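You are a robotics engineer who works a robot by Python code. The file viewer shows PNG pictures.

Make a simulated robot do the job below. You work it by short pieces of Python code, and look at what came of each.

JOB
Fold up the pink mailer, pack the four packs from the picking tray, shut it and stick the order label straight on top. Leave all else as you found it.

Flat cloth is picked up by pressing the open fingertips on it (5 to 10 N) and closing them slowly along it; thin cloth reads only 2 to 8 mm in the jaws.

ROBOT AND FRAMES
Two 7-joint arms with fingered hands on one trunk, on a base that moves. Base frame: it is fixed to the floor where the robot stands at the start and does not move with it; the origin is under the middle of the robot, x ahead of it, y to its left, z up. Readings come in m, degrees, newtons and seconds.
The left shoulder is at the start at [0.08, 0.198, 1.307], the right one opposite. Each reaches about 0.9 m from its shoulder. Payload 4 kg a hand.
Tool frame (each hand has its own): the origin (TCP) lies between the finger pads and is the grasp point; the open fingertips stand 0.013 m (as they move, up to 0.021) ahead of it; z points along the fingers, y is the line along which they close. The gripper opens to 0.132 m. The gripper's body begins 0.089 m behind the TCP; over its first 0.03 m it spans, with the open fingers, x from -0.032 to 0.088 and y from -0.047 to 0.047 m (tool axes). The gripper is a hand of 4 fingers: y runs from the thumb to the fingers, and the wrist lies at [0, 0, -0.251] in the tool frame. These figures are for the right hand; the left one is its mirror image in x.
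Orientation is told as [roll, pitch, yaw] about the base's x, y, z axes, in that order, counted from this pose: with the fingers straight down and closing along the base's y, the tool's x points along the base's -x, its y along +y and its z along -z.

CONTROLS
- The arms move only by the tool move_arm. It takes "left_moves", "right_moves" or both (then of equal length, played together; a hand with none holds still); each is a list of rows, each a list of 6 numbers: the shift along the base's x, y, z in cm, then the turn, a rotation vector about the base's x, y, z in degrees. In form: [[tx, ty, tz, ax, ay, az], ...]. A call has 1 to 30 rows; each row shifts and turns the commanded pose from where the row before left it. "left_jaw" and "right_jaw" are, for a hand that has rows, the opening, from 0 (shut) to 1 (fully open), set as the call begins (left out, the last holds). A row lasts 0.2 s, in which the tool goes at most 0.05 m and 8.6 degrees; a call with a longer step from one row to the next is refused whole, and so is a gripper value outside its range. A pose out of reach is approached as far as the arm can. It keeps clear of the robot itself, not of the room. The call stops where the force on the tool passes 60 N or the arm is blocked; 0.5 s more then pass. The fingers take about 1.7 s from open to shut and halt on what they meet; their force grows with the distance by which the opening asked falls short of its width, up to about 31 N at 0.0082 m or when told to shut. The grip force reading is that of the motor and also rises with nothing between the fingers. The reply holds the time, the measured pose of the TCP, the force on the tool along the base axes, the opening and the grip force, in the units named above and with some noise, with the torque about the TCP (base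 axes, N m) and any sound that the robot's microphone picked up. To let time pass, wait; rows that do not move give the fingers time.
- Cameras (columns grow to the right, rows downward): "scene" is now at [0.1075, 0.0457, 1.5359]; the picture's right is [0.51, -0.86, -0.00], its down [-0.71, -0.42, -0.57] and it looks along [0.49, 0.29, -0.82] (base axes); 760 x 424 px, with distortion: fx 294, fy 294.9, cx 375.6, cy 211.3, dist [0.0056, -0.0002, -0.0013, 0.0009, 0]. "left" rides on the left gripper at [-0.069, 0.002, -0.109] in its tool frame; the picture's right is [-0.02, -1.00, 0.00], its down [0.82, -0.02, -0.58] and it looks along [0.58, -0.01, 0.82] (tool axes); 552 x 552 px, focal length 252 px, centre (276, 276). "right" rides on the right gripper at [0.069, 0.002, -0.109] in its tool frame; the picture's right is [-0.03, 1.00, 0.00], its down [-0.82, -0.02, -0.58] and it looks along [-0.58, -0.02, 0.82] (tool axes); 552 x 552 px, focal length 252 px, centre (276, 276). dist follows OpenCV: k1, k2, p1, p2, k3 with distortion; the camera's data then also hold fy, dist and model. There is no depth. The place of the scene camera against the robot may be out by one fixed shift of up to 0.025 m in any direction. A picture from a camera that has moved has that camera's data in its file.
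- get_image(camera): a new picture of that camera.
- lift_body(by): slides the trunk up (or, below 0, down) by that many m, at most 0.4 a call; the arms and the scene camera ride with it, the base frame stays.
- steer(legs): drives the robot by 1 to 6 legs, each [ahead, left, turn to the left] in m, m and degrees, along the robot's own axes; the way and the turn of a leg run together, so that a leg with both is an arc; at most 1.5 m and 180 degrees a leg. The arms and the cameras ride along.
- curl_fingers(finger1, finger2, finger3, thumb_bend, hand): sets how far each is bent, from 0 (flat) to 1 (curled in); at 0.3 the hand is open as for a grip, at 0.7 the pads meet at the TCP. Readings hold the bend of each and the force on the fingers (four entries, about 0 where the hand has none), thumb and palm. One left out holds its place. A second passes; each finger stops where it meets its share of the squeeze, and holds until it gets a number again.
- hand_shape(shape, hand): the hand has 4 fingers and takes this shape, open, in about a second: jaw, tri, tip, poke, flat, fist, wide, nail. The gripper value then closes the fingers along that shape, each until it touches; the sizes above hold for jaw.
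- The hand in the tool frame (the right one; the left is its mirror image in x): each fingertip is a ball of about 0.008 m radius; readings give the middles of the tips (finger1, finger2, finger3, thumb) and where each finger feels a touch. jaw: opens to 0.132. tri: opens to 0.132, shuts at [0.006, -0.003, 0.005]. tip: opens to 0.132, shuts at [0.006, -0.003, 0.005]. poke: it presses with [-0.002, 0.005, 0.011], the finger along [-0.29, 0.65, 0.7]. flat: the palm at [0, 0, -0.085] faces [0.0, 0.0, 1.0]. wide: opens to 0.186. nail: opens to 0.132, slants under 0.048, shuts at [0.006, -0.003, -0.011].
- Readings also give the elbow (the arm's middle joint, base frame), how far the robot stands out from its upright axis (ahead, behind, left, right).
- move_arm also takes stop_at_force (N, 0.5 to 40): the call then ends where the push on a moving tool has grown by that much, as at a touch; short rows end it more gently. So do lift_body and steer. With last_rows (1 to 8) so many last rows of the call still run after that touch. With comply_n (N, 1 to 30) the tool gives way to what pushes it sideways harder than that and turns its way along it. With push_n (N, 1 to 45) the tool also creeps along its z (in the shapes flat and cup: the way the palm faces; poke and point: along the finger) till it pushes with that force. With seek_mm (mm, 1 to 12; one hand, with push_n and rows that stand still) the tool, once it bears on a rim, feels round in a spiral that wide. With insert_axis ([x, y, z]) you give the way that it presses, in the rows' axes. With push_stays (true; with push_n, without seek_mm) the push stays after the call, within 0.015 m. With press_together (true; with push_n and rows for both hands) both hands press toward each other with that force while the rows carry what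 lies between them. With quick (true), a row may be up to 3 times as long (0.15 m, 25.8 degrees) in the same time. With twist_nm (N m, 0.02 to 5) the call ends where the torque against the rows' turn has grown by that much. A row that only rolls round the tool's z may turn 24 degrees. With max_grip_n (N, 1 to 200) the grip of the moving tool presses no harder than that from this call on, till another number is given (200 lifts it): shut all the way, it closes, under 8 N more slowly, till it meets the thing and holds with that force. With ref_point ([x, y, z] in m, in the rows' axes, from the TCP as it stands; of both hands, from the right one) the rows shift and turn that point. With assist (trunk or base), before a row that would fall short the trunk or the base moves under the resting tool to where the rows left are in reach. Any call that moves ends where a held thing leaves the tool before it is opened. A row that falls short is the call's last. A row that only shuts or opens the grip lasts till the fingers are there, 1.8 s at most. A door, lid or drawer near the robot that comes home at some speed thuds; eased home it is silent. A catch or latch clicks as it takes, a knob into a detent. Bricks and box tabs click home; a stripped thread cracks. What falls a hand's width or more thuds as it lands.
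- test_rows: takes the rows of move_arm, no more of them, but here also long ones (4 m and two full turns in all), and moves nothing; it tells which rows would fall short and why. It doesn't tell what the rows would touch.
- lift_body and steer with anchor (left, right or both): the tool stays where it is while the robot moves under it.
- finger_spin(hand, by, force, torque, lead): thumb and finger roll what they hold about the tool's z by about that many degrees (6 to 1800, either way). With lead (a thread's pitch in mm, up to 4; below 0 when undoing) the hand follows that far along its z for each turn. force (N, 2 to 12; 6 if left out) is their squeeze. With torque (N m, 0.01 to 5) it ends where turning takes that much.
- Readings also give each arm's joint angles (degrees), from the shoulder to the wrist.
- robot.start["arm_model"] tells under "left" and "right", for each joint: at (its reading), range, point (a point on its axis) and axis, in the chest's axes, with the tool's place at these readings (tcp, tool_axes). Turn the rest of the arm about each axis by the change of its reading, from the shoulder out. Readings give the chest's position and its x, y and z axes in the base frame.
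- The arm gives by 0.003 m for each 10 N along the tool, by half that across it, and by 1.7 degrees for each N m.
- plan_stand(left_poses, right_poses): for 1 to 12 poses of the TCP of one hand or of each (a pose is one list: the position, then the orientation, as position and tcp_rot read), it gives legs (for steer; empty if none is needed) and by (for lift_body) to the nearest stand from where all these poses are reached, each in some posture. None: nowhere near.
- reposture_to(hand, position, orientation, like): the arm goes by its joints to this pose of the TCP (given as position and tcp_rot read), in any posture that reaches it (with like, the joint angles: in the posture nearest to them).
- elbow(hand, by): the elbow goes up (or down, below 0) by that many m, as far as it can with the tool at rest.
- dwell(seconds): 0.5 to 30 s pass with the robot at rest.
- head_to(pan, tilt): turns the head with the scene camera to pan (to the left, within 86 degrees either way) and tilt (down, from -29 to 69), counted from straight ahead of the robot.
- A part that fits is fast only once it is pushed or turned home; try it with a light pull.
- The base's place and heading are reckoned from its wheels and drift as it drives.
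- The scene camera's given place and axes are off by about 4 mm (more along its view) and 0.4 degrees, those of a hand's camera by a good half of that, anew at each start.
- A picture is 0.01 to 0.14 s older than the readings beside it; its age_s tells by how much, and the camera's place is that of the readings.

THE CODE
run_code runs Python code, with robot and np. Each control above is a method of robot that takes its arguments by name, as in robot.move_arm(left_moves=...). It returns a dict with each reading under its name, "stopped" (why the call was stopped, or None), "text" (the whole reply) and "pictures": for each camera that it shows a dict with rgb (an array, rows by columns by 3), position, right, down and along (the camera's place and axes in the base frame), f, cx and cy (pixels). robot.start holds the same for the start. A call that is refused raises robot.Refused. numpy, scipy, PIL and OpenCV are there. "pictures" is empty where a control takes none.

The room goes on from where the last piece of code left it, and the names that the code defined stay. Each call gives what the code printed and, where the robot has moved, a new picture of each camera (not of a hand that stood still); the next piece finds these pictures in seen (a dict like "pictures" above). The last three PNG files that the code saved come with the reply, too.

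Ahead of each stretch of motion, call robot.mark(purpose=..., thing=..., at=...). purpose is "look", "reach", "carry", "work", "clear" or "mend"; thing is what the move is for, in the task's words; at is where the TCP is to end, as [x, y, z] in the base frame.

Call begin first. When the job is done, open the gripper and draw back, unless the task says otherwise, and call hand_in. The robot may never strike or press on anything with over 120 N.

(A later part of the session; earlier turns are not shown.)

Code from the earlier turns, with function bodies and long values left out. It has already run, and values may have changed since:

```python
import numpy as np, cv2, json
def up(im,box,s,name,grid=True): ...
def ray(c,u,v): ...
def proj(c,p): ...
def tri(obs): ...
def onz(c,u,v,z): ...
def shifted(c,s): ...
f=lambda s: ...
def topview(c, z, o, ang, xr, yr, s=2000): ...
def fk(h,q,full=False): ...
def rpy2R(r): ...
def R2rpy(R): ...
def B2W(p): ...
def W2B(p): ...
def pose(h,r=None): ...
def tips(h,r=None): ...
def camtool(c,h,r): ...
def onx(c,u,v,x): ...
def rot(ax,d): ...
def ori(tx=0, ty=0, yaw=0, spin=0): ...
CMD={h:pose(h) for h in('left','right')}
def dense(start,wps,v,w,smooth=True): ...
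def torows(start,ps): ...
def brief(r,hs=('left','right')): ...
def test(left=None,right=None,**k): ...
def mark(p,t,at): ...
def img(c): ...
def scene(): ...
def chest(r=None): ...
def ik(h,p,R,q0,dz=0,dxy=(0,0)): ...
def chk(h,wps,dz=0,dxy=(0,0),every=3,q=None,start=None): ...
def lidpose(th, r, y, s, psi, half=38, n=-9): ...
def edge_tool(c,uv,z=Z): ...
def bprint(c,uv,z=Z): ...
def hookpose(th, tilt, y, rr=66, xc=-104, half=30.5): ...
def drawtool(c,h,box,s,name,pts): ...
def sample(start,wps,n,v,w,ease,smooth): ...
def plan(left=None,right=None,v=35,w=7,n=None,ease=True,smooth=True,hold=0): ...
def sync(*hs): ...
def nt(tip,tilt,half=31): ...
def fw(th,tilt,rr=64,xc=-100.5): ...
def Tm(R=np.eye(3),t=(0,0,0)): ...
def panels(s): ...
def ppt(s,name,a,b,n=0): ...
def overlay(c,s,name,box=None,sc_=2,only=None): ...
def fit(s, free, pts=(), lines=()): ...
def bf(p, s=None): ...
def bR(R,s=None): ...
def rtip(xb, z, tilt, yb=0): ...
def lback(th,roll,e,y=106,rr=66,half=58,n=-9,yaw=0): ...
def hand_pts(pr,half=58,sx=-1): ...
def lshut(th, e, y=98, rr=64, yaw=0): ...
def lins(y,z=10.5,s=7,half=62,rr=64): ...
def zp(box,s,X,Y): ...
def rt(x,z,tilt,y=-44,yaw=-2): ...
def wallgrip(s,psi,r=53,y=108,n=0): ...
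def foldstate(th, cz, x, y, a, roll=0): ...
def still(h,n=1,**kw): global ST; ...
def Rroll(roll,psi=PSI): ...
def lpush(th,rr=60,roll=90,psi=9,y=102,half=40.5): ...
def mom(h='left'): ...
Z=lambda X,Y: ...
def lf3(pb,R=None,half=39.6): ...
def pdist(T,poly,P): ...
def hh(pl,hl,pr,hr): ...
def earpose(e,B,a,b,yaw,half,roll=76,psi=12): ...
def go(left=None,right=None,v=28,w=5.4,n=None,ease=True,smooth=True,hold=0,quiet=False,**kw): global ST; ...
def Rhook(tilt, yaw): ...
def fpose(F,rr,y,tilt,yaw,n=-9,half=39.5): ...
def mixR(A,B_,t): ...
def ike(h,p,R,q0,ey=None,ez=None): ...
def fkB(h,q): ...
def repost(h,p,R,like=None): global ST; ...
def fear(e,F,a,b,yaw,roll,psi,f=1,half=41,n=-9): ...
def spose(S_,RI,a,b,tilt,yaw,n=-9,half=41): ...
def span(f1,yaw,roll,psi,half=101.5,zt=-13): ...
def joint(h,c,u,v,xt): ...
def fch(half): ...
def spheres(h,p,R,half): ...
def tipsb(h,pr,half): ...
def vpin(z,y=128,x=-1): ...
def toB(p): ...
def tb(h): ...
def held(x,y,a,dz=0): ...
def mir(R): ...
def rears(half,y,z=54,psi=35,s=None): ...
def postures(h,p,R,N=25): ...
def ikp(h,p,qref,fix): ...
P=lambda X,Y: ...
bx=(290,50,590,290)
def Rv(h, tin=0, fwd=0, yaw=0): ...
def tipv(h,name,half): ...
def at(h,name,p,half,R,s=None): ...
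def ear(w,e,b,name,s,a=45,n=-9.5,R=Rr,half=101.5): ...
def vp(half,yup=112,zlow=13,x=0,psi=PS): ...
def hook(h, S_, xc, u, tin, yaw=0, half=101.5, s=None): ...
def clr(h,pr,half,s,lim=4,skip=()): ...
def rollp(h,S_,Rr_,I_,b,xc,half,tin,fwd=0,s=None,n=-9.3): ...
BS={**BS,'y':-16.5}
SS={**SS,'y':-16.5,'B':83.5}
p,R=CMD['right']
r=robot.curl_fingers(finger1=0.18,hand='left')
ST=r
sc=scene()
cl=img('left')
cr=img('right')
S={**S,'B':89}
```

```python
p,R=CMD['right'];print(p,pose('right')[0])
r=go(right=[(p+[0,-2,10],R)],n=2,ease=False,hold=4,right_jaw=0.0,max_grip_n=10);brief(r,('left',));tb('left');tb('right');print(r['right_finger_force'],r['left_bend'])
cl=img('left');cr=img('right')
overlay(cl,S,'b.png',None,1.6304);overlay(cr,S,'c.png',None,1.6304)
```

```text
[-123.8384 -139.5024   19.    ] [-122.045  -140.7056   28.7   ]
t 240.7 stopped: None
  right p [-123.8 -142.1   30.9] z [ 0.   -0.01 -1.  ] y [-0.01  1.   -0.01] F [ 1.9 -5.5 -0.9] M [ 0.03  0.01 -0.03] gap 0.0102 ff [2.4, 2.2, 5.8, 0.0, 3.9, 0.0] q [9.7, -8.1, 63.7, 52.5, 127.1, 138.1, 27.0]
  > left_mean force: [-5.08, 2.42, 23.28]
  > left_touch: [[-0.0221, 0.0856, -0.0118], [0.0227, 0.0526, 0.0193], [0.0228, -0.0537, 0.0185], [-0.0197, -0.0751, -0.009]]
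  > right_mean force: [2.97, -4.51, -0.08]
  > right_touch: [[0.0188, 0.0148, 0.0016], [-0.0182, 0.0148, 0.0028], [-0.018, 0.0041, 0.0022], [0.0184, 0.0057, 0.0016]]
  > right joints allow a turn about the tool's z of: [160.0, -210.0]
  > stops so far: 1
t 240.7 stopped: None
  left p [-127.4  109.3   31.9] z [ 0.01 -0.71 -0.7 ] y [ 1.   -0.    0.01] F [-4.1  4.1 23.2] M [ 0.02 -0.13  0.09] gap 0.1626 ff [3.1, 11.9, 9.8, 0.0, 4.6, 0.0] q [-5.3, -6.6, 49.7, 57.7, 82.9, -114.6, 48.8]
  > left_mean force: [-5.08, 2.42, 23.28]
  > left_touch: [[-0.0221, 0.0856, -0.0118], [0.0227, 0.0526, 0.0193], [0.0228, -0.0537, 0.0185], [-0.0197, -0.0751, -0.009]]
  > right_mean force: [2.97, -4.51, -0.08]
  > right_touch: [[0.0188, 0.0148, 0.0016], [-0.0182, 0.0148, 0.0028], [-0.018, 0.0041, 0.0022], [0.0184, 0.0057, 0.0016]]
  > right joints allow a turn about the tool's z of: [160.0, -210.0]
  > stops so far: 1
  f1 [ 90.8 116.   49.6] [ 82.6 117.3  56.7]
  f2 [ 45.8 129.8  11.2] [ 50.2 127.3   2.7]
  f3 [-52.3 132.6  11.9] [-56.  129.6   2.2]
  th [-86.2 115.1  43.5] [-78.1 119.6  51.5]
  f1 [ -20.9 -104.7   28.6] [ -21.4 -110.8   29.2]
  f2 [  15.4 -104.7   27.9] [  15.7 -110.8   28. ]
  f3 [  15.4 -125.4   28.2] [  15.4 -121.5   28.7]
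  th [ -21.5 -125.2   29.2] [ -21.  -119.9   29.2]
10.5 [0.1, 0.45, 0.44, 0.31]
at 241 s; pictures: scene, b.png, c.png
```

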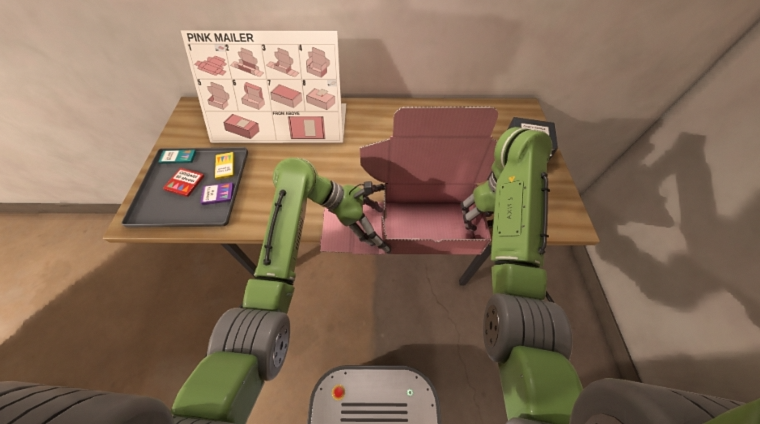

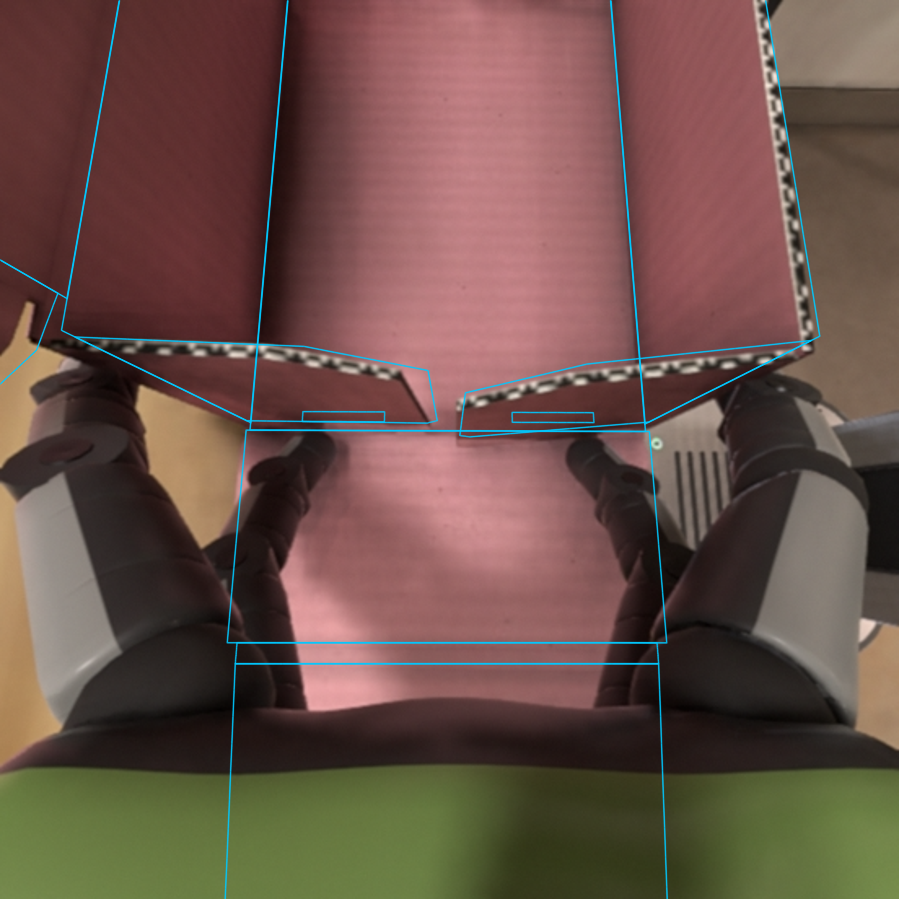

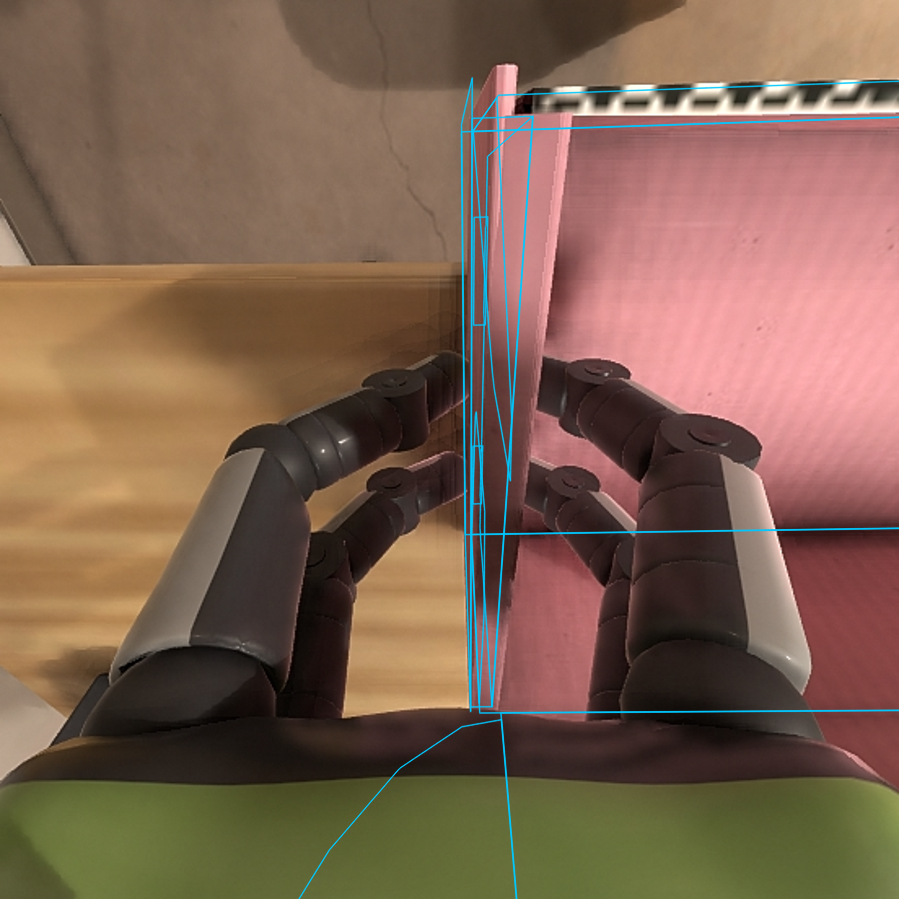

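```python
r=robot.curl_fingers(finger1=0.27,hand='left');ST=r;brief(r);tb('left');tb('right');print(r['left_bend'])
cl=img('left');cr=img('right')
overlay(cl,S,'b.png',None,1.6304);overlay(cr,S,'c.png',None,1.6304)
```

```text
t 241.6 stopped: None
  left p [-127.4  109.4   31.9] z [ 0.01 -0.71 -0.71] y [1.   0.   0.01] F [-3.1  3.8 23.4] M [-0.05 -0.15  0.08] gap 0.1566 ff [3.6, 11.8, 9.5, 0.1, 4.5, 0.1] q [-5.3, -6.6, 49.7, 57.7, 82.9, -114.6, 48.8]
  right p [-123.9 -142.2   31. ] z [ 0.   -0.01 -1.  ] y [-0.01  1.   -0.01] F [ 1.2 -5.2  1.2] M [ 0.03 -0.02 -0.02] gap 0.009 ff [2.0, 2.1, 5.5, 0.1, 4.1, 0.1] q [9.7, -8.1, 63.7, 52.5, 127.0, 138.1, 26.9]
  > left_mean force: [-4.78, 2.76, 23.55]
  > left_touch: [[-0.0199, 0.0792, -0.0108], [0.023, 0.0525, 0.0191], [0.0229, -0.0541, 0.0184], [-0.0202, -0.0748, -0.0098]]
  > right_mean force: [2.73, -4.73, 0.38]
  > right_touch: [[0.0193, 0.0156, 0.0027], [-0.018, 0.016, 0.0031], [-0.0192, 0.0047, 0.003], [0.0183, 0.0053, 0.0033]]
  > stops so far: 1
  f1 [ 85.6 114.   47.2] [ 76.2 118.6  54.6]
  f2 [ 45.9 130.2  11.3] [ 50.3 128.    2.8]
  f3 [-52.2 132.5  11.8] [-56.3 129.7   2. ]
  th [-87.2 114.5  44. ] [-77.8 119.6  52.2]
  f1 [ -20.7 -103.9   27.2] [ -22.  -110.1   28.2]
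  f2 [  15.2 -104.8   28. ] [  15.3 -109.7   27.8]
  f3 [  15.5 -125.3   28.5] [  16.5 -121.    28. ]
  th [ -21.4 -125.1   28.3] [ -21.  -120.4   27.6]
[0.17, 0.45, 0.44, 0.32]
at 242 s; pictures: scene, left, b.png, c.png
```

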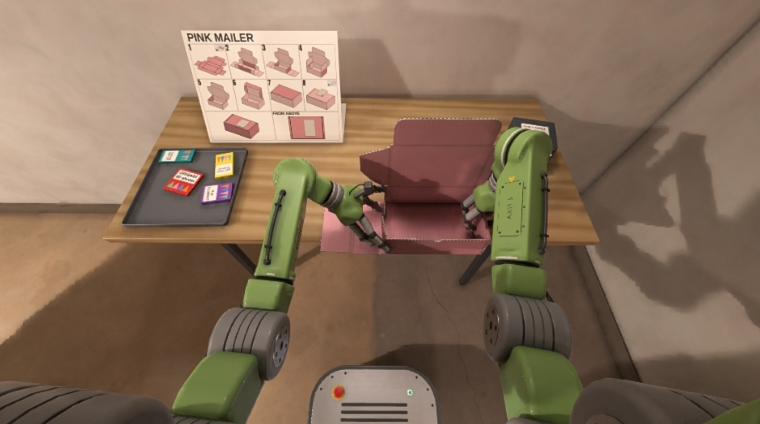

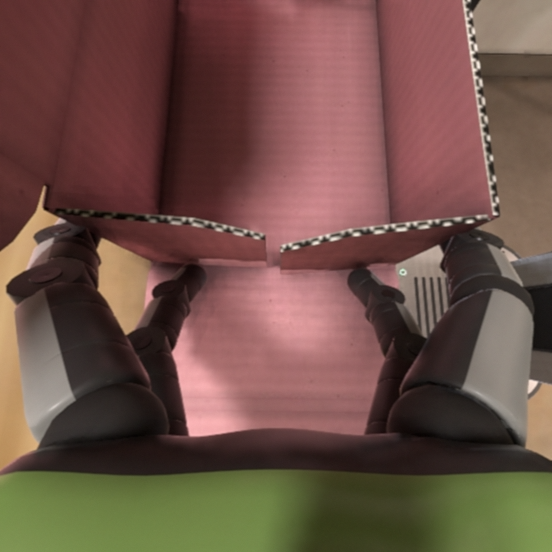

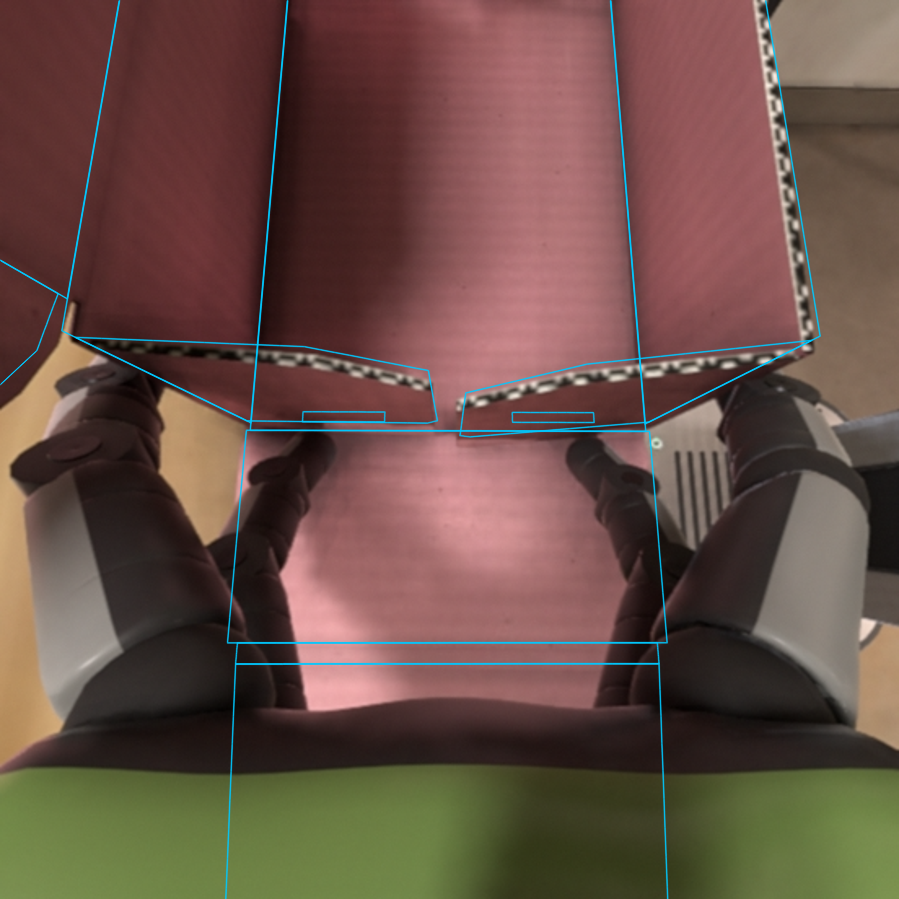

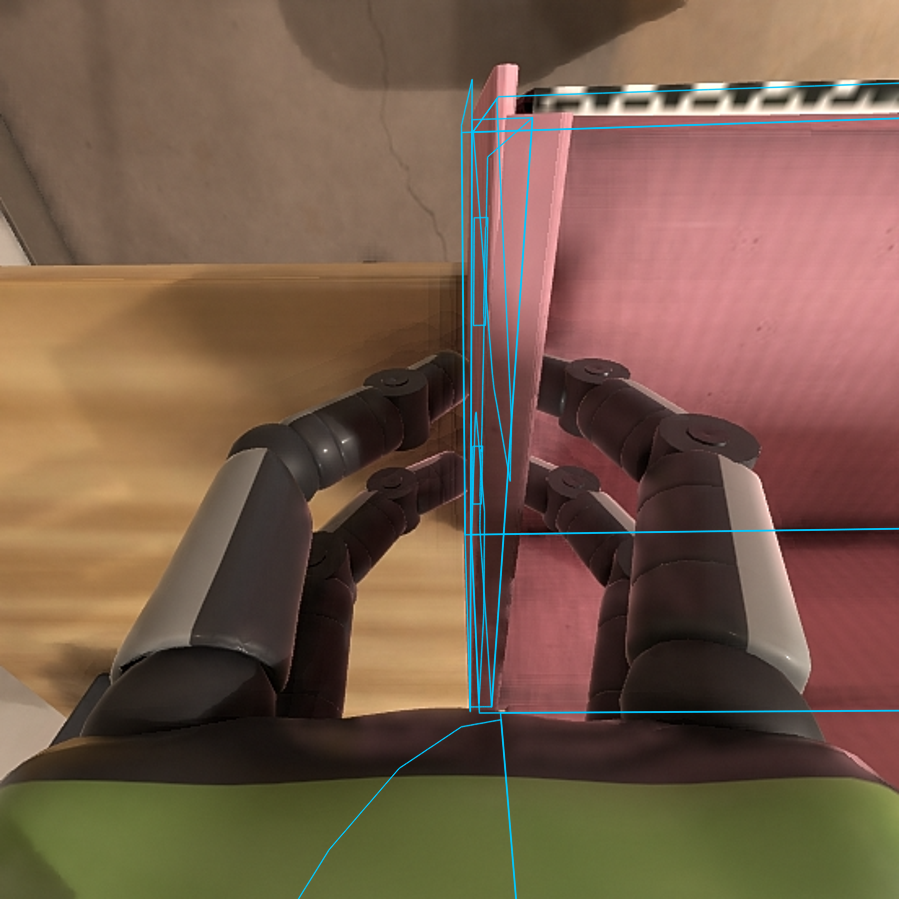

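```python
p,R=CMD['right']
r=go(right=[(p+[0,-2,-12],R)],n=4,ease=False,hold=2,right_jaw=0.0,max_grip_n=30);brief(r,('left',));tb('right');print(r['right_finger_force'])
cr=img('right')
up(cr['rgb'],(250,20,400,200),6,'b.png',False)
```

```text
t 242.9 stopped: None
  right p [-124.1 -142.4   27.4] z [ 0.01  0.   -1.  ] y [-0.01  1.    0.  ] F [-3.3 -3.1 17. ] M [0.21 0.05 0.  ] gap 0.0101 ff [22.1, 20.8, 24.1, 0.0, 22.3, 0.0] q [10.1, -7.8, 62.5, 53.1, 128.2, 137.1, 27.4]
  > left_mean force: [-0.91, 2.25, 21.24]
  > left_touch: [[-0.0201, 0.081, -0.0094], [0.0224, 0.0534, 0.0186], [0.0231, -0.0528, 0.0183], [-0.02, -0.0742, -0.0088]]
  > right_mean force: [-1.47, -4.22, 16.4]
  > right_touch: [[0.0179, 0.0163, 0.0024], [-0.0178, 0.0149, 0.002], [-0.0182, 0.0056, 0.0009], [0.0188, 0.0075, 0.0011]]
  > right joints allow a turn about the tool's z of: [160.0, -210.0]
  > stops so far: 1
t 242.9 stopped: None
  left p [-127.8  110.5   32.5] z [ 0.01 -0.71 -0.7 ] y [ 1.   -0.    0.01] F [-1.1  3.  21.1] M [-0.07 -0.06 -0.03] gap 0.1569 ff [4.4, 10.5, 9.3, 0.0, 3.3, 0.1] q [-5.4, -6.3, 49.4, 57.4, 82.9, -114.5, 48.7]
  > left_mean force: [-0.91, 2.25, 21.24]
  > left_touch: [[-0.0201, 0.081, -0.0094], [0.0224, 0.0534, 0.0186], [0.0231, -0.0528, 0.0183], [-0.02, -0.0742, -0.0088]]
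  > right_mean force: [-1.47, -4.22, 16.4]
  > right_touch: [[0.0179, 0.0163, 0.0024], [-0.0178, 0.0149, 0.002], [-0.0182, 0.0056, 0.0009], [0.0188, 0.0075, 0.0011]]
  > right joints allow a turn about the tool's z of: [160.0, -210.0]
  > stops so far: 1
  f1 [ -20.9 -104.8   25.7] [ -20.7 -109.6   24.8]
  f2 [  15.8 -106.    25.8] [  15.  -111.    25.6]
  f3 [  14.9 -123.9   27.2] [  15.3 -120.3   26.7]
  th [ -21.6 -124.    25.8] [ -21.7 -118.4   26.1]
30.8
at 243 s; pictures: scene, b.png
```

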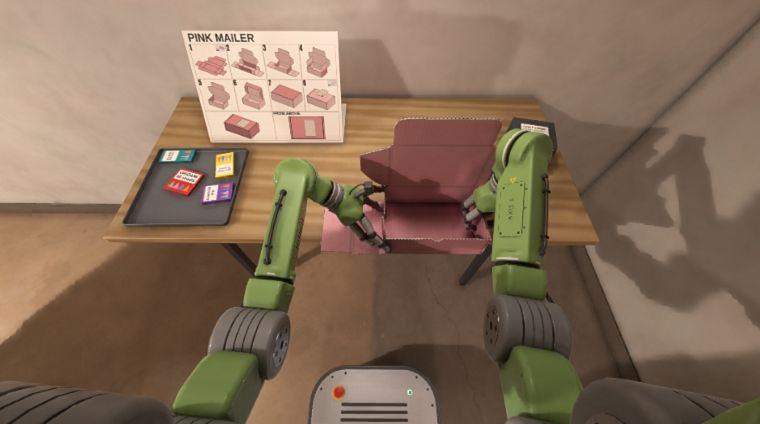

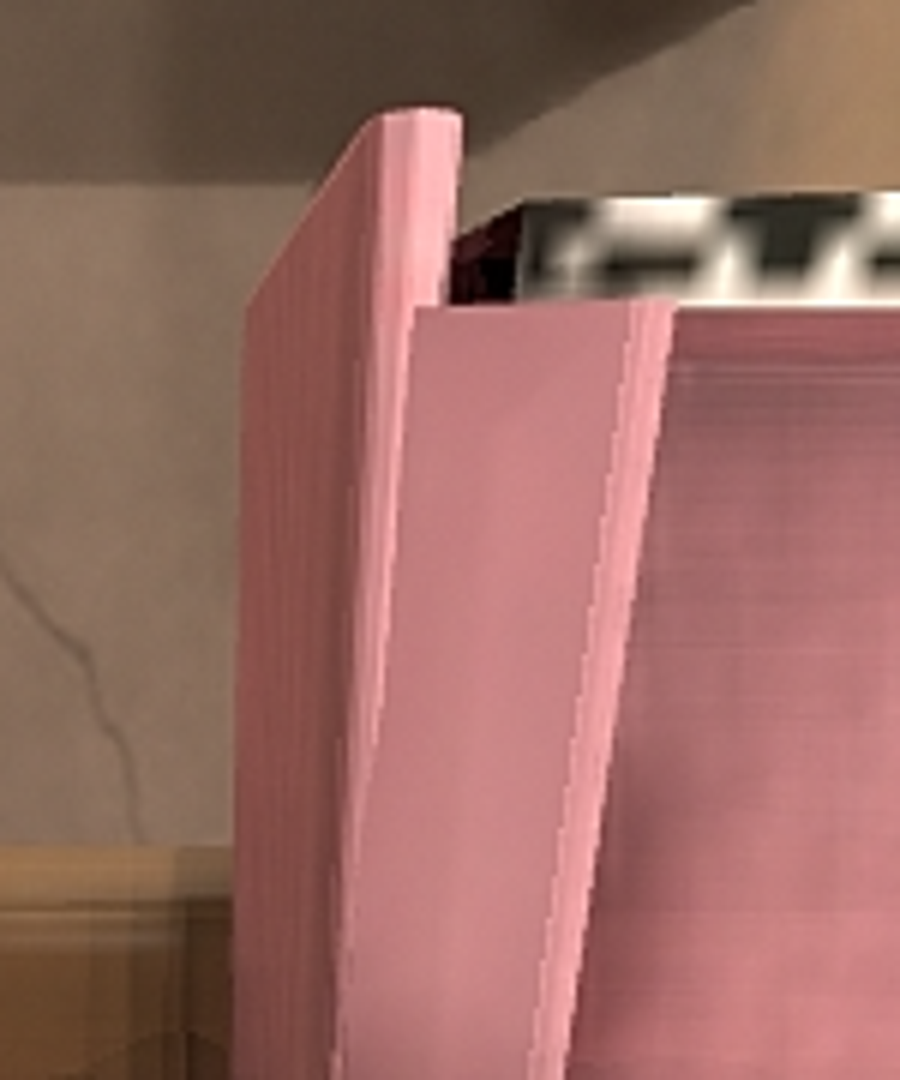

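```python
BS={**BS,'x':-124.0,'y':-14.0,'a':0.8};SS={**SS,**{k_:BS[k_] for k_ in 'xya'},'B':89,'F':90,'SR':91,'RR':90,'IR':90,'BR':90,'FR':90}
sync('left');p,R=CMD['left']
W=[(p+[0,10,14],R),(p+[0,22,55],bR(Rroll(90,42))),(bf((-5,120,128)),bR(Rroll(90,36)))]
for pr in sample(CMD['left'],W,6,25,6,False,True): print(pr[0].round(0),clr('left',pr,101.5,{**SS,'SL':5},5))
t=test(left=W)
```

```text
[-128.  121.   47.] {'f1m|DL+': -1, 'f1m|DL-': -2, 'f1d|DL-': 3}
[-128.  128.   64.] {'f1m|DL+': -6, 'f1m|DL-': -7, 'f1d|DL-': -1}
[-128.  132.   82.] {'f1m|DL+': -7, 'f1m|DL-': -9, 'f1d|DL-': -1}
[-128.  131.   98.] {'f1m|DL+': -7, 'f1m|DL-': -10, 'f1d|DL-': -2}
[-129.  121.  114.] {'f1m|DL+': -9, 'f1m|DL-': -7, 'f1d|DL-': -3, 'f2m|DL+': -1, 'f2m|DL-': -2, 'f2d|DL-': 0}
[-131.  106.  128.] {'f1m|DL+': -7, 'f1m|DL-': -9, 'f1d|DL-': -5, 'f2m|DL+': -7, 'f2m|DL-': -9, 'f2d|DL-': -5}
6 rows: every row is in reach
left fingertips at the last pose, as now bent (base frame): [[0.393, 0.461, 0.93], [0.352, 0.458, 0.894], [0.259, 0.427, 0.897], [0.232, 0.402, 0.931]]
at 243 s; pictures: scene
```

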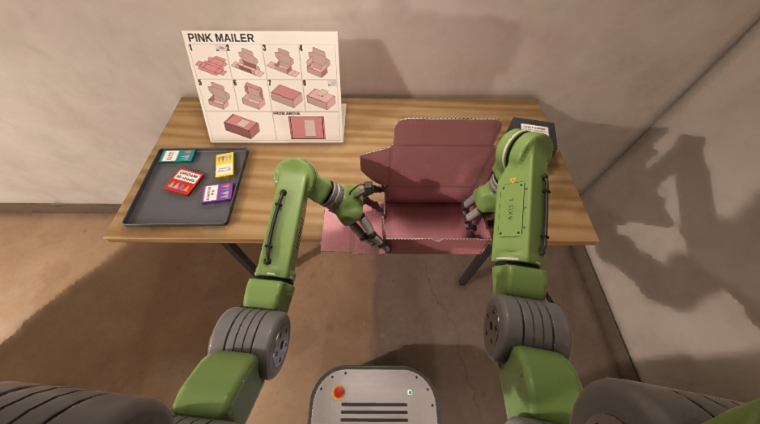

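```python
W=[(p+[0,18,9],R),(p+[-22,36,20],R),(p+[-48,32,52],bR(Rroll(90,42))),(bf((-52,128,122)),bR(Rroll(90,36)))]
bad=False
for pr in sample(CMD['left'],W,9,25,6,False,True): 
    c_=clr('left',pr,101.5,{**SS,'SL':5},4);print(pr[0].round(0),c_);bad|=any(v<1 for v in c_.values())
t=test(left=W)
if not bad and 'every row' in t['text']:
    mark('clear','front and back walls of the mailer',W[-1][0])
    r=go(left=W,v=24,left_jaw=1.0);brief(r,('right',))
    sc=scene();cl=img('left');S={**SS,'SL':25}
    overlay(sc,S,'a.png',bx,4);overlay(cl,S,'b.png',None,1.6304)
    uv=proj(cl,B2W(bf((0,-114,30))))[0].astype(int);up(cl['rgb'],(uv[0]-90,uv[1]-55,uv[0]+90,uv[1]+45),7,'c.png',False)
```

```text
[-128.  125.   40.] {}
[-133.  137.   45.] {}
[-147.  146.   51.] {}
[-158.  146.   60.] {}
[-170.  145.   72.] {}
[-176.  142.   85.] {}
[-177.  137.   97.] {}
[-178.  126.  110.] {}
[-178.  113.  122.] {}
6 rows: every row is in reach
left fingertips at the last pose, as now bent (base frame): [[0.346, 0.453, 0.924], [0.304, 0.449, 0.888], [0.212, 0.418, 0.891], [0.185, 0.394, 0.926]]
t 245.0 stopped: None
  left p [-181.2  110.8  107.8] z [-0.01 -0.8  -0.6 ] y [ 1.    0.01 -0.02] F [0.1 0.6 0.5] M [-0.02  0.03 -0.02] gap 0.1856 ff [0.0, 0.0, 0.1, 0.0, 0.1, 0.1] q [-2.3, -22.6, 64.6, 66.6, 97.2, -123.5, 60.4]
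  > right_touch: [[0.0184, 0.0153, 0.0004], [-0.0176, 0.0152, 0.002], [-0.0181, 0.0064, 0.0011], [0.0189, 0.0072, 0.0012]]
  > left joints allow a turn about the tool's z of: [250.0, -120.0]
  > stops so far: 1
t 245.0 stopped: None
  right p [-122.9 -142.4   26.7] z [ 0.01  0.   -1.  ] y [-0.01  1.    0.  ] F [-4.6 -2.4 18. ] M [0.27 0.07 0.02] gap 0.0108 ff [23.8, 24.1, 26.3, 0.0, 24.2, 0.0] q [10.1, -7.8, 62.7, 53.0, 128.2, 137.3, 27.2]
  > right_touch: [[0.0184, 0.0153, 0.0004], [-0.0176, 0.0152, 0.002], [-0.0181, 0.0064, 0.0011], [0.0189, 0.0072, 0.0012]]
  > left joints allow a turn about the tool's z of: [250.0, -120.0]
  > stops so far: 1
at 245 s; pictures: scene, left, a.png, b.png, c.png
```

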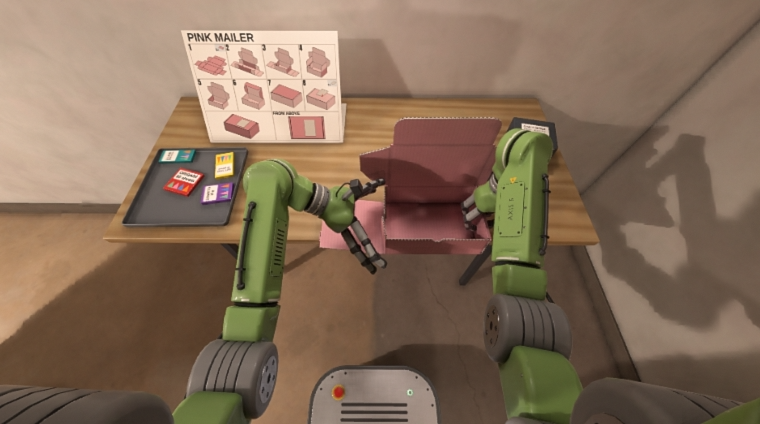

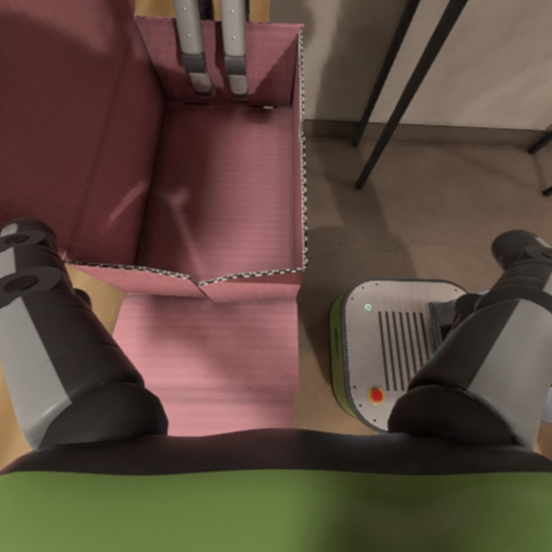

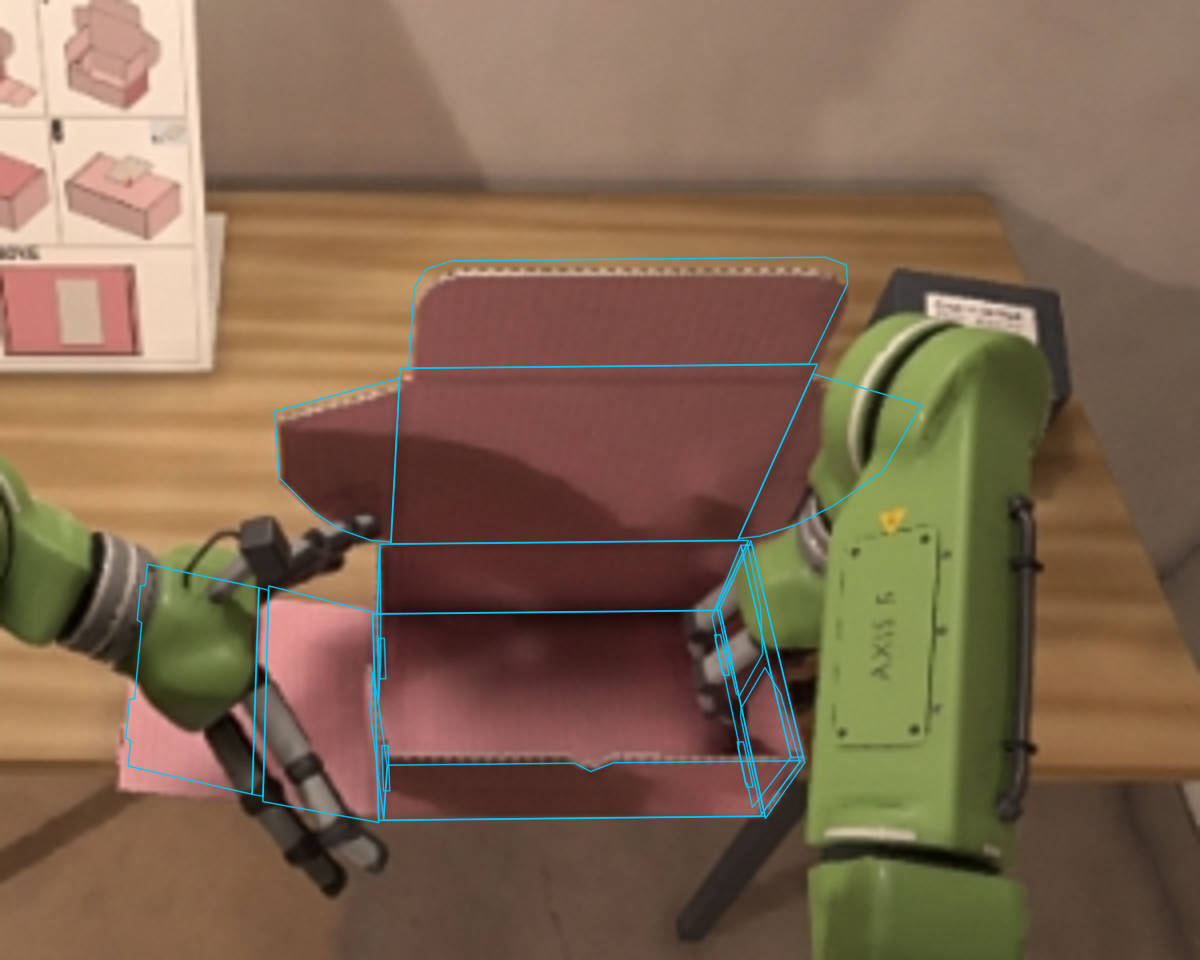

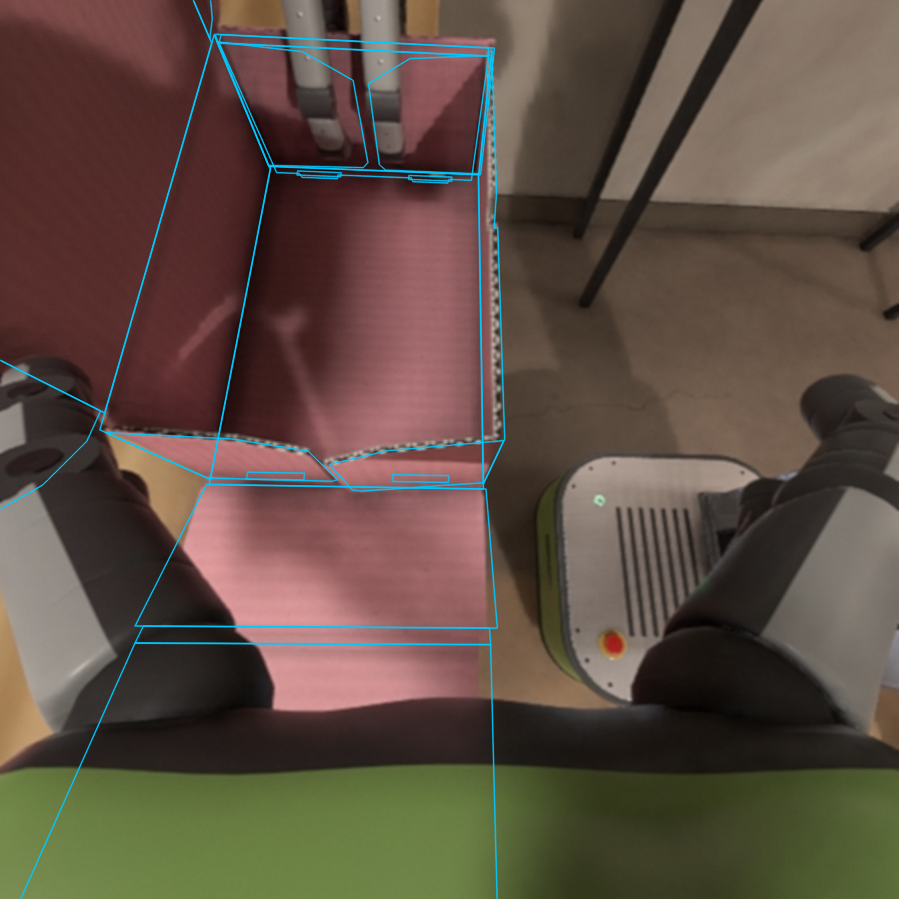

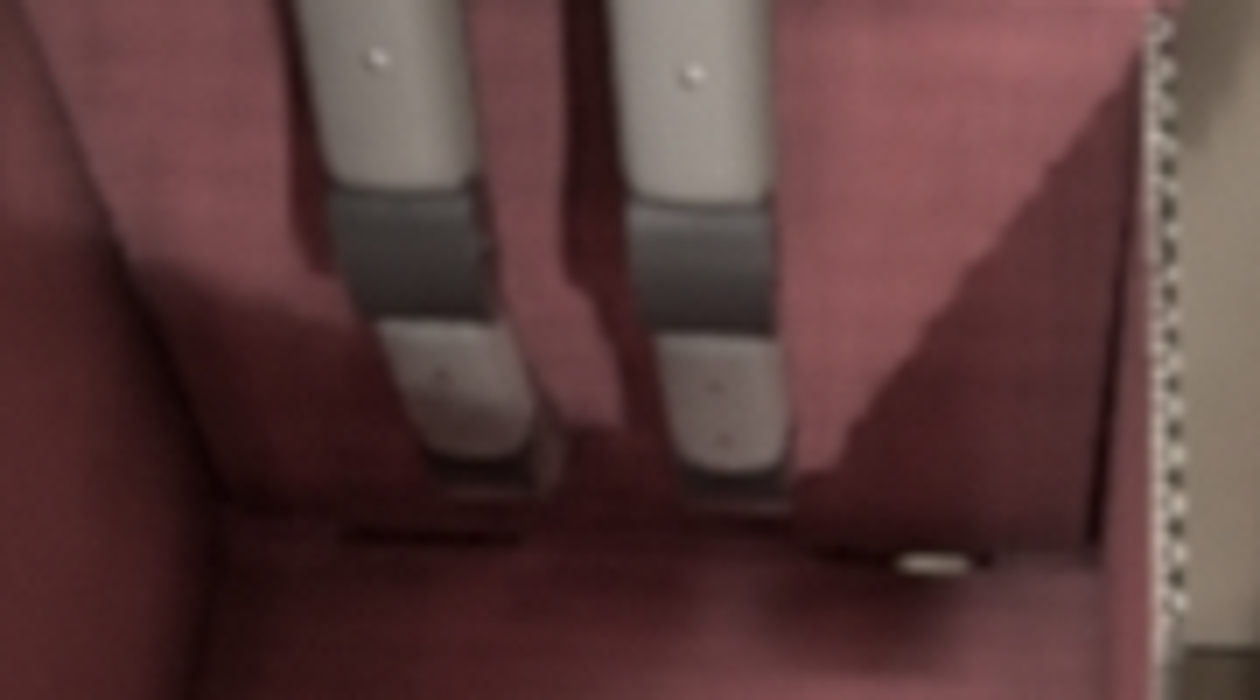

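```python
def armsph(h,q):
    c_,A_=chest();pts=[W2B(c_+A_@x) for x in fk(h,q,True)[2]]
    return [('fore',pts[3]+(pts[5]-pts[3])*t_,52) for t_ in np.linspace(0,1,9)]
def allsph(h,pr,half,q=None):
    Sp=spheres(h,pr[0],pr[1],half);sx=-1 if h=='left' else 1
    Sp+=[('mount',pr[0]+pr[1]@np.array([sx*x,0,z]),12) for x,z in((40,-112),(55,-114))]
    if q is not None: Sp+=armsph(h,q)
    return Sp
def hh2(A,B_,lim=25):
    Pa=np.array([x[1] for x in A]);Pb=np.array([x[1] for x in B_]);d=np.linalg.norm(Pa[:,None]-Pb[None],axis=2)-np.array([x[2] for x in A])[:,None]-np.array([x[2] for x in B_])[None]
    out={}
    for i,j in zip(*np.where(d<lim)): k_=A[i][0]+'|'+B_[j][0];out[k_]=min(out.get(k_,99),round(float(d[i,j])))
    return dict(sorted(out.items(),key=lambda kv:kv[1])[:5]),round(float(d.min()))
RS=allsph('right',pose('right'),[20,20,8,8],ST['right_joint angles'])
S={**SS,'SL':12}
for tin,fwd,yaw,xf in[(10,0,0,-58),(18,0,0,-58),(15,-8,0,-56),(15,0,12,-55),(20,0,20,-55),(25,0,25,-52),(20,-10,20,-52),(28,-10,25,-50)]:
    pr=at('left','f2',(xf,-114,89),101.5,Rv('left',tin,fwd,-yaw))
    q,ep,er,pp=ik('left',*pr,ST['left_joint angles'])
    print((tin,fwd,yaw,xf),pr[0].round(0),q.round(0),round(ep),round(er),'elb',pp[3].round(0),tipsb('left',pr,101.5));print('   ',clr('left',pr,101.5,S,8),hh2(allsph('left',pr,101.5,q),RS))
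```

```text
(10, 0, 0, -58) [-200.  -31.   59.] [ -41.    9.   44.   61.   59. -137.    7.] 0 0 elb [-420.  206.  215.] {'f1T': array([ -94., -114.,   89.]), 'f2T': array([ -58., -114.,   89.]), 'f3T': array([-58.,  86.,  54.]), 'thT': array([-94.,  86.,  54.])}
    {'thm|F-': 7, 'thd|F-': 8, 'f2T|FR+': 6, 'f2d|SR+': 6, 'f2T|SR+': 3, 'f2d|RR-': 4, 'f2T|RR-': 2, 'f2d|IR-': 4, 'f2T|IR+': 2} ({'f2m|body': 15, 'f2m|f1p': 20, 'f2d|body': 20, 'f2d|f1p': 21, 'f2p|body': 23}, 15)
(18, 0, 0, -58) [-200.  -36.   46.] [ -39.    4.   44.   65.   58. -126.   -2.] 0 0 elb [-431.  226.  200.] {'f1T': array([ -94., -114.,   89.]), 'f2T': array([ -58., -114.,   89.]), 'f3T': array([-58.,  79.,  26.]), 'thT': array([-94.,  79.,  26.])}
    {'f3m|F+': 8, 'thm|F-': 6, 'thd|F-': 8, 'f2T|FR+': 6, 'f2d|SR+': 6, 'f2T|SR+': 3, 'f2d|RR-': 4, 'f2T|RR-': 2, 'f2d|IR-': 4, 'f2T|IR+': 2} ({'f2m|body': 18, 'f2m|f1p': 20, 'f2d|f1p': 20, 'f2d|body': 21}, 18)
(15, -8, 0, -56) [-203.  -34.   54.] [ -37.   11.   42.   58.   69. -137.    6.] 0 0 elb [-406.  212.  218.] {'f1T': array([ -92., -114.,   94.]), 'f2T': array([ -56., -114.,   89.]), 'f3T': array([-64.,  82.,  37.]), 'thT': array([-99.,  82.,  42.])}
    {'f3m|F+': 7, 'f3d|F+': 5, 'f3T|F+': 4, 'thm|F-': 7, 'f2T|FR+': 6, 'f2d|SR+': 6, 'f2T|SR+': 3, 'f2d|RR-': 4, 'f2T|RR-': 2, 'f2d|IR-': 4, 'f2T|IR+': 2} ({'f2m|body': 12, 'f2m|f1p': 16, 'f2d|f1p': 17, 'f2d|body': 18, 'f2p|body': 20}, 12)
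(15, 0, 12, -55) [-216.  -40.   51.] [ -43.    1.   47.   66.   54. -127.   14.] 0 0 elb [-445.  223.  201.] {'f1T': array([ -90., -122.,   89.]), 'f2T': array([ -55., -114.,   89.]), 'f3T': array([-96.,  78.,  36.]), 'thT': array([-131.,   70.,   36.])}
    {'f3m|F-': 5, 'f3d|F-': 8, 'f2T|FR+': 6, 'f1T|SR-': 7, 'f2d|SR+': 6, 'f2T|SR+': 3, 'f2d|RR-': 4, 'f2T|RR-': 2, 'f2d|IR-': 4, 'f2T|IR+': 2} ({'f2m|body': 19, 'f2d|f1p': 21, 'f2d|body': 21, 'f2m|f1p': 22, 'f1m|cam': 24}, 19)
(20, 0, 20, -55) [-227.  -50.   43.] [ -45.   -5.   49.   70.   48. -117.   17.] 0 0 elb [-466.  237.  190.] {'f1T': array([ -89., -126.,   89.]), 'f2T': array([ -55., -114.,   89.]), 'f3T': array([-120.,   65.,   20.]), 'thT': array([-154.,   53.,   20.])}
    {'f2T|FR+': 6, 'f1T|SR-': 8, 'f2d|SR+': 6, 'f2T|SR+': 3, 'f2d|RR-': 4, 'f2T|RR-': 2, 'f2d|IR-': 4, 'f2T|IR+': 2} ({'f2d|f1p': 23, 'f1m|cam': 24, 'f1d|cam': 24, 'f2m|body': 24, 'f2d|body': 24}, 23)
(25, 0, 25, -52) [-229.  -59.   35.] [ -46.   -9.   49.   72.   42. -107.   17.] 0 0 elb [-481.  249.  181.] {'f1T': array([ -85., -129.,   89.]), 'f2T': array([ -52., -114.,   89.]), 'f3T': array([-130.,   53.,    3.]), 'thT': array([-163.,   37.,    3.])}
    {'f2T|FR+': 6, 'f1d|SR-': 7, 'f1T|SR-': 7, 'f2d|SR+': 6, 'f2T|SR+': 3, 'f2d|RR-': 4, 'f2T|RR-': 2, 'f2d|IR-': 4, 'f2T|IR+': 2} ({'f2d|f1p': 21, 'f2T|f1p': 22, 'f1d|cam': 23, 'f1m|cam': 24, 'f2m|f1p': 24}, 21)
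(20, -10, 20, -52) [-231.  -53.   46.] [ -40.   -2.   49.   65.   60. -122.   20.] 0 0 elb [-448.  234.  197.] {'f1T': array([ -86., -126.,   95.]), 'f2T': array([ -52., -114.,   89.]), 'f3T': array([-129.,   61.,   21.]), 'thT': array([-162.,   49.,   27.])}
    {'f2T|FR+': 6, 'f2d|SR+': 6, 'f2T|SR+': 3, 'f2d|RR-': 4, 'f2T|RR-': 2, 'f2d|IR-': 4, 'f2T|IR+': 2} ({'f1m|cam': 17, 'f1d|cam': 17, 'f2d|f1p': 18, 'f2m|body': 19, 'f2m|f1p': 20}, 17)
(28, -10, 25, -50) [-234.  -66.   34.] [ -41.   -9.   48.   71.   52. -106.   16.] 0 0 elb [-475.  255.  181.] {'f1T': array([ -82., -129.,   95.]), 'f2T': array([ -50., -114.,   89.]), 'f3T': array([-141.,   41.,   -5.]), 'thT': array([-173.,   26.,    1.])}
    {'f2T|FR+': 6, 'f2d|SR+': 6, 'f2T|SR+': 3, 'f2d|RR-': 3, 'f2T|RR-': 2, 'f2d|IR-': 3, 'f2T|IR+': 2} ({'f1d|cam': 18, 'f2d|f1p': 18, 'f1m|cam': 19, 'f2m|f1p': 21, 'f2T|f1p': 21}, 18)
at 245 s; pictures: none, as the robot has not moved
```

```python
cr=img('right');print(toB(W2B(onz(cr,250+635/6,20+307/6,0.881))).round(1),toB(W2B(onz(cr,250+418/6,20+307/6,0.8785))).round(1))
RP=Rv('left',14,0,-18)
HP=at('left','f2',(-55,-113.5,103),101.5,RP)
p,R=CMD['left']
W=[(bf((-72,85,135)),mixR(R,HP[1],0.35)),(bf((-95,35,122)),mixR(R,HP[1],0.8)),(HP[0]+[-3,22,14],HP[1]),HP]
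q=ST['left_joint angles'];bad=False
for pr in sample(CMD['left'],W,14,25,6,False,True):
    q,ep,er,pp=ik('left',*pr,q);c_=clr('left',pr,101.5,S,10);h_=hh2(allsph('left',pr,101.5,q),RS,20)
    print(pr[0].round(0),q.round(0),round(ep),pp[3].round(0),c_,h_)
t=test(left=W,v=28,w=7)
```

```text
[ -72.9 -112.2   81. ] [ -73.2 -118.1   78.5]
[-182.  103.  127.] [  -4.  -21.   66.   67.   97. -127.   60.] 0 [-474.  321.  204.] {} ({}, 181)
[-187.   94.  131.] [  -7.  -20.   67.   67.   96. -129.   59.] 0 [-468.  316.  207.] {} ({}, 164)
[-191.   84.  133.] [ -10.  -19.   68.   67.   95. -132.   58.] 0 [-463.  311.  211.] {} ({}, 145)
[-195.   75.  135.] [ -13.  -18.   68.   67.   93. -134.   56.] 0 [-458.  305.  214.] {} ({}, 126)
[-199.   66.  135.] [ -16.  -16.   68.   67.   91. -137.   55.] 0 [-454.  298.  216.] {} ({}, 109)
[-203.   58.  134.] [ -19.  -15.   68.   67.   90. -139.   53.] 0 [-451.  291.  218.] {} ({}, 92)
[-207.   50.  133.] [ -22.  -14.   68.   68.   87. -141.   51.] 0 [-449.  284.  219.] {} ({}, 77)
[-211.   43.  130.] [ -25.  -13.   67.   68.   85. -143.   49.] 0 [-448.  277.  220.] {} ({}, 61)
[-214.   34.  127.] [ -28.  -11.   66.   69.   82. -144.   46.] 0 [-447.  269.  220.] {} ({}, 47)
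[-218.   24.  124.] [ -31.  -10.   64.   69.   79. -145.   43.] 0 [-447.  260.  218.] {} ({}, 37)
[-222.   12.  117.] [ -35.   -8.   61.   70.   74. -145.   40.] 0 [-448.  251.  215.] {} ({}, 30)
[-226.   -3.   99.] [ -39.   -5.   56.   72.   67. -142.   34.] 0 [-451.  241.  206.] {} ({'f2T|body': 16, 'f2d|body': 19}, 16)
[-228.  -21.   81.] [ -43.   -2.   50.   73.   60. -139.   28.] 0 [-452.  229.  200.] {} ({'f1T|cam': 15, 'f2d|body': 15, 'f2T|body': 15, 'f1d|cam': 16}, 15)
[-225.  -44.   66.] [ -45.    3.   45.   70.   56. -133.   25.] 0 [-447.  217.  199.] {} ({'f1d|cam': 12, 'f1m|cam': 13, 'f2d|cam': 15, 'f2m|cam': 16, 'body|fore': 16}, 12)
15 rows: every row is in reach
left fingertips at the last pose, as now bent (base frame): [[0.312, 0.18, 0.89], [0.34, 0.202, 0.891], [0.216, 0.358, 0.843], [0.188, 0.336, 0.845]]
at 245 s; pictures: scene
```

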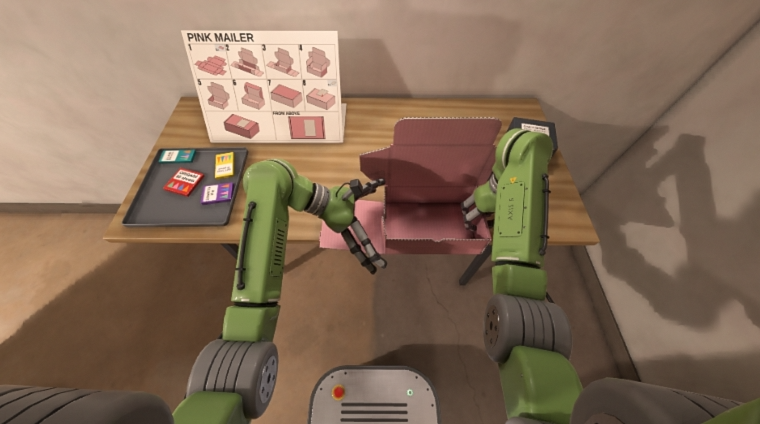

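```python
HP=at('left','f2',(-56,-112,101),101.5,RP)
W=[(bf((-72,85,135)),mixR(R,HP[1],0.35)),(bf((-97,42,118)),mixR(R,HP[1],0.8)),(HP[0]+[-5,26,10],HP[1]),HP]
mark('reach','right inner wall of the mailer',HP[0])
r=go(left=W,v=28,w=7);brief(r,('right',));tb('left')
cr=img('right');cl=img('left')
overlay(cr,S,'a.png',None,1.6304);overlay(cl,S,'b.png',None,1.6304)
```

```text
t 248.5 stopped: None
  left p [-230.   -45.8   52.9] z [ 0.08 -0.21 -0.97] y [ 0.32 -0.92  0.23] F [-0.5 -0.7  0.7] M [-0.09 -0.11 -0.01] gap 0.1857 ff [0.0, 0.9, 0.0, 0.0, 0.0, 0.1] q [-46.4, 1.0, 46.2, 68.5, 52.1, -129.8, 24.4]
  > left_touch: [-, [0.0189, 0.1, -0.0079], -, -]
  > right_touch: [[0.0185, 0.016, 0.0016], [-0.0181, 0.0156, 0.0019], [-0.0183, 0.006, 0.0017], [0.0191, 0.0057, 0.0009]]
  > left joints allow a turn about the tool's z of: [200.0, -10.0]
  > stops so far: 1
t 248.5 stopped: None
  right p [-122.7 -142.5   26.6] z [ 0.01  0.   -1.  ] y [-0.01  1.    0.  ] F [-4.4 -0.7 17.2] M [0.24 0.05 0.03] gap 0.0108 ff [24.2, 24.5, 26.2, 0.0, 23.9, 0.0] q [10.0, -7.8, 62.7, 53.1, 128.2, 137.3, 27.2]
  > left_touch: [-, [0.0189, 0.1, -0.0079], -, -]
  > right_touch: [[0.0185, 0.016, 0.0016], [-0.0181, 0.0156, 0.0019], [-0.0183, 0.006, 0.0017], [0.0191, 0.0057, 0.0009]]
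  > left joints allow a turn about the tool's z of: [200.0, -10.0]
  > stops so far: 1
  f1 [ -92.8 -128.5   89.2] None
  f2 [ -59.2 -116.3   91. ] [ -58.2 -114.8   83.8]
  f3 [-121.7   71.4   42.2] None
  th [-156.2   61.4   42.7] None
at 248 s; pictures: scene, left, a.png, b.png
```

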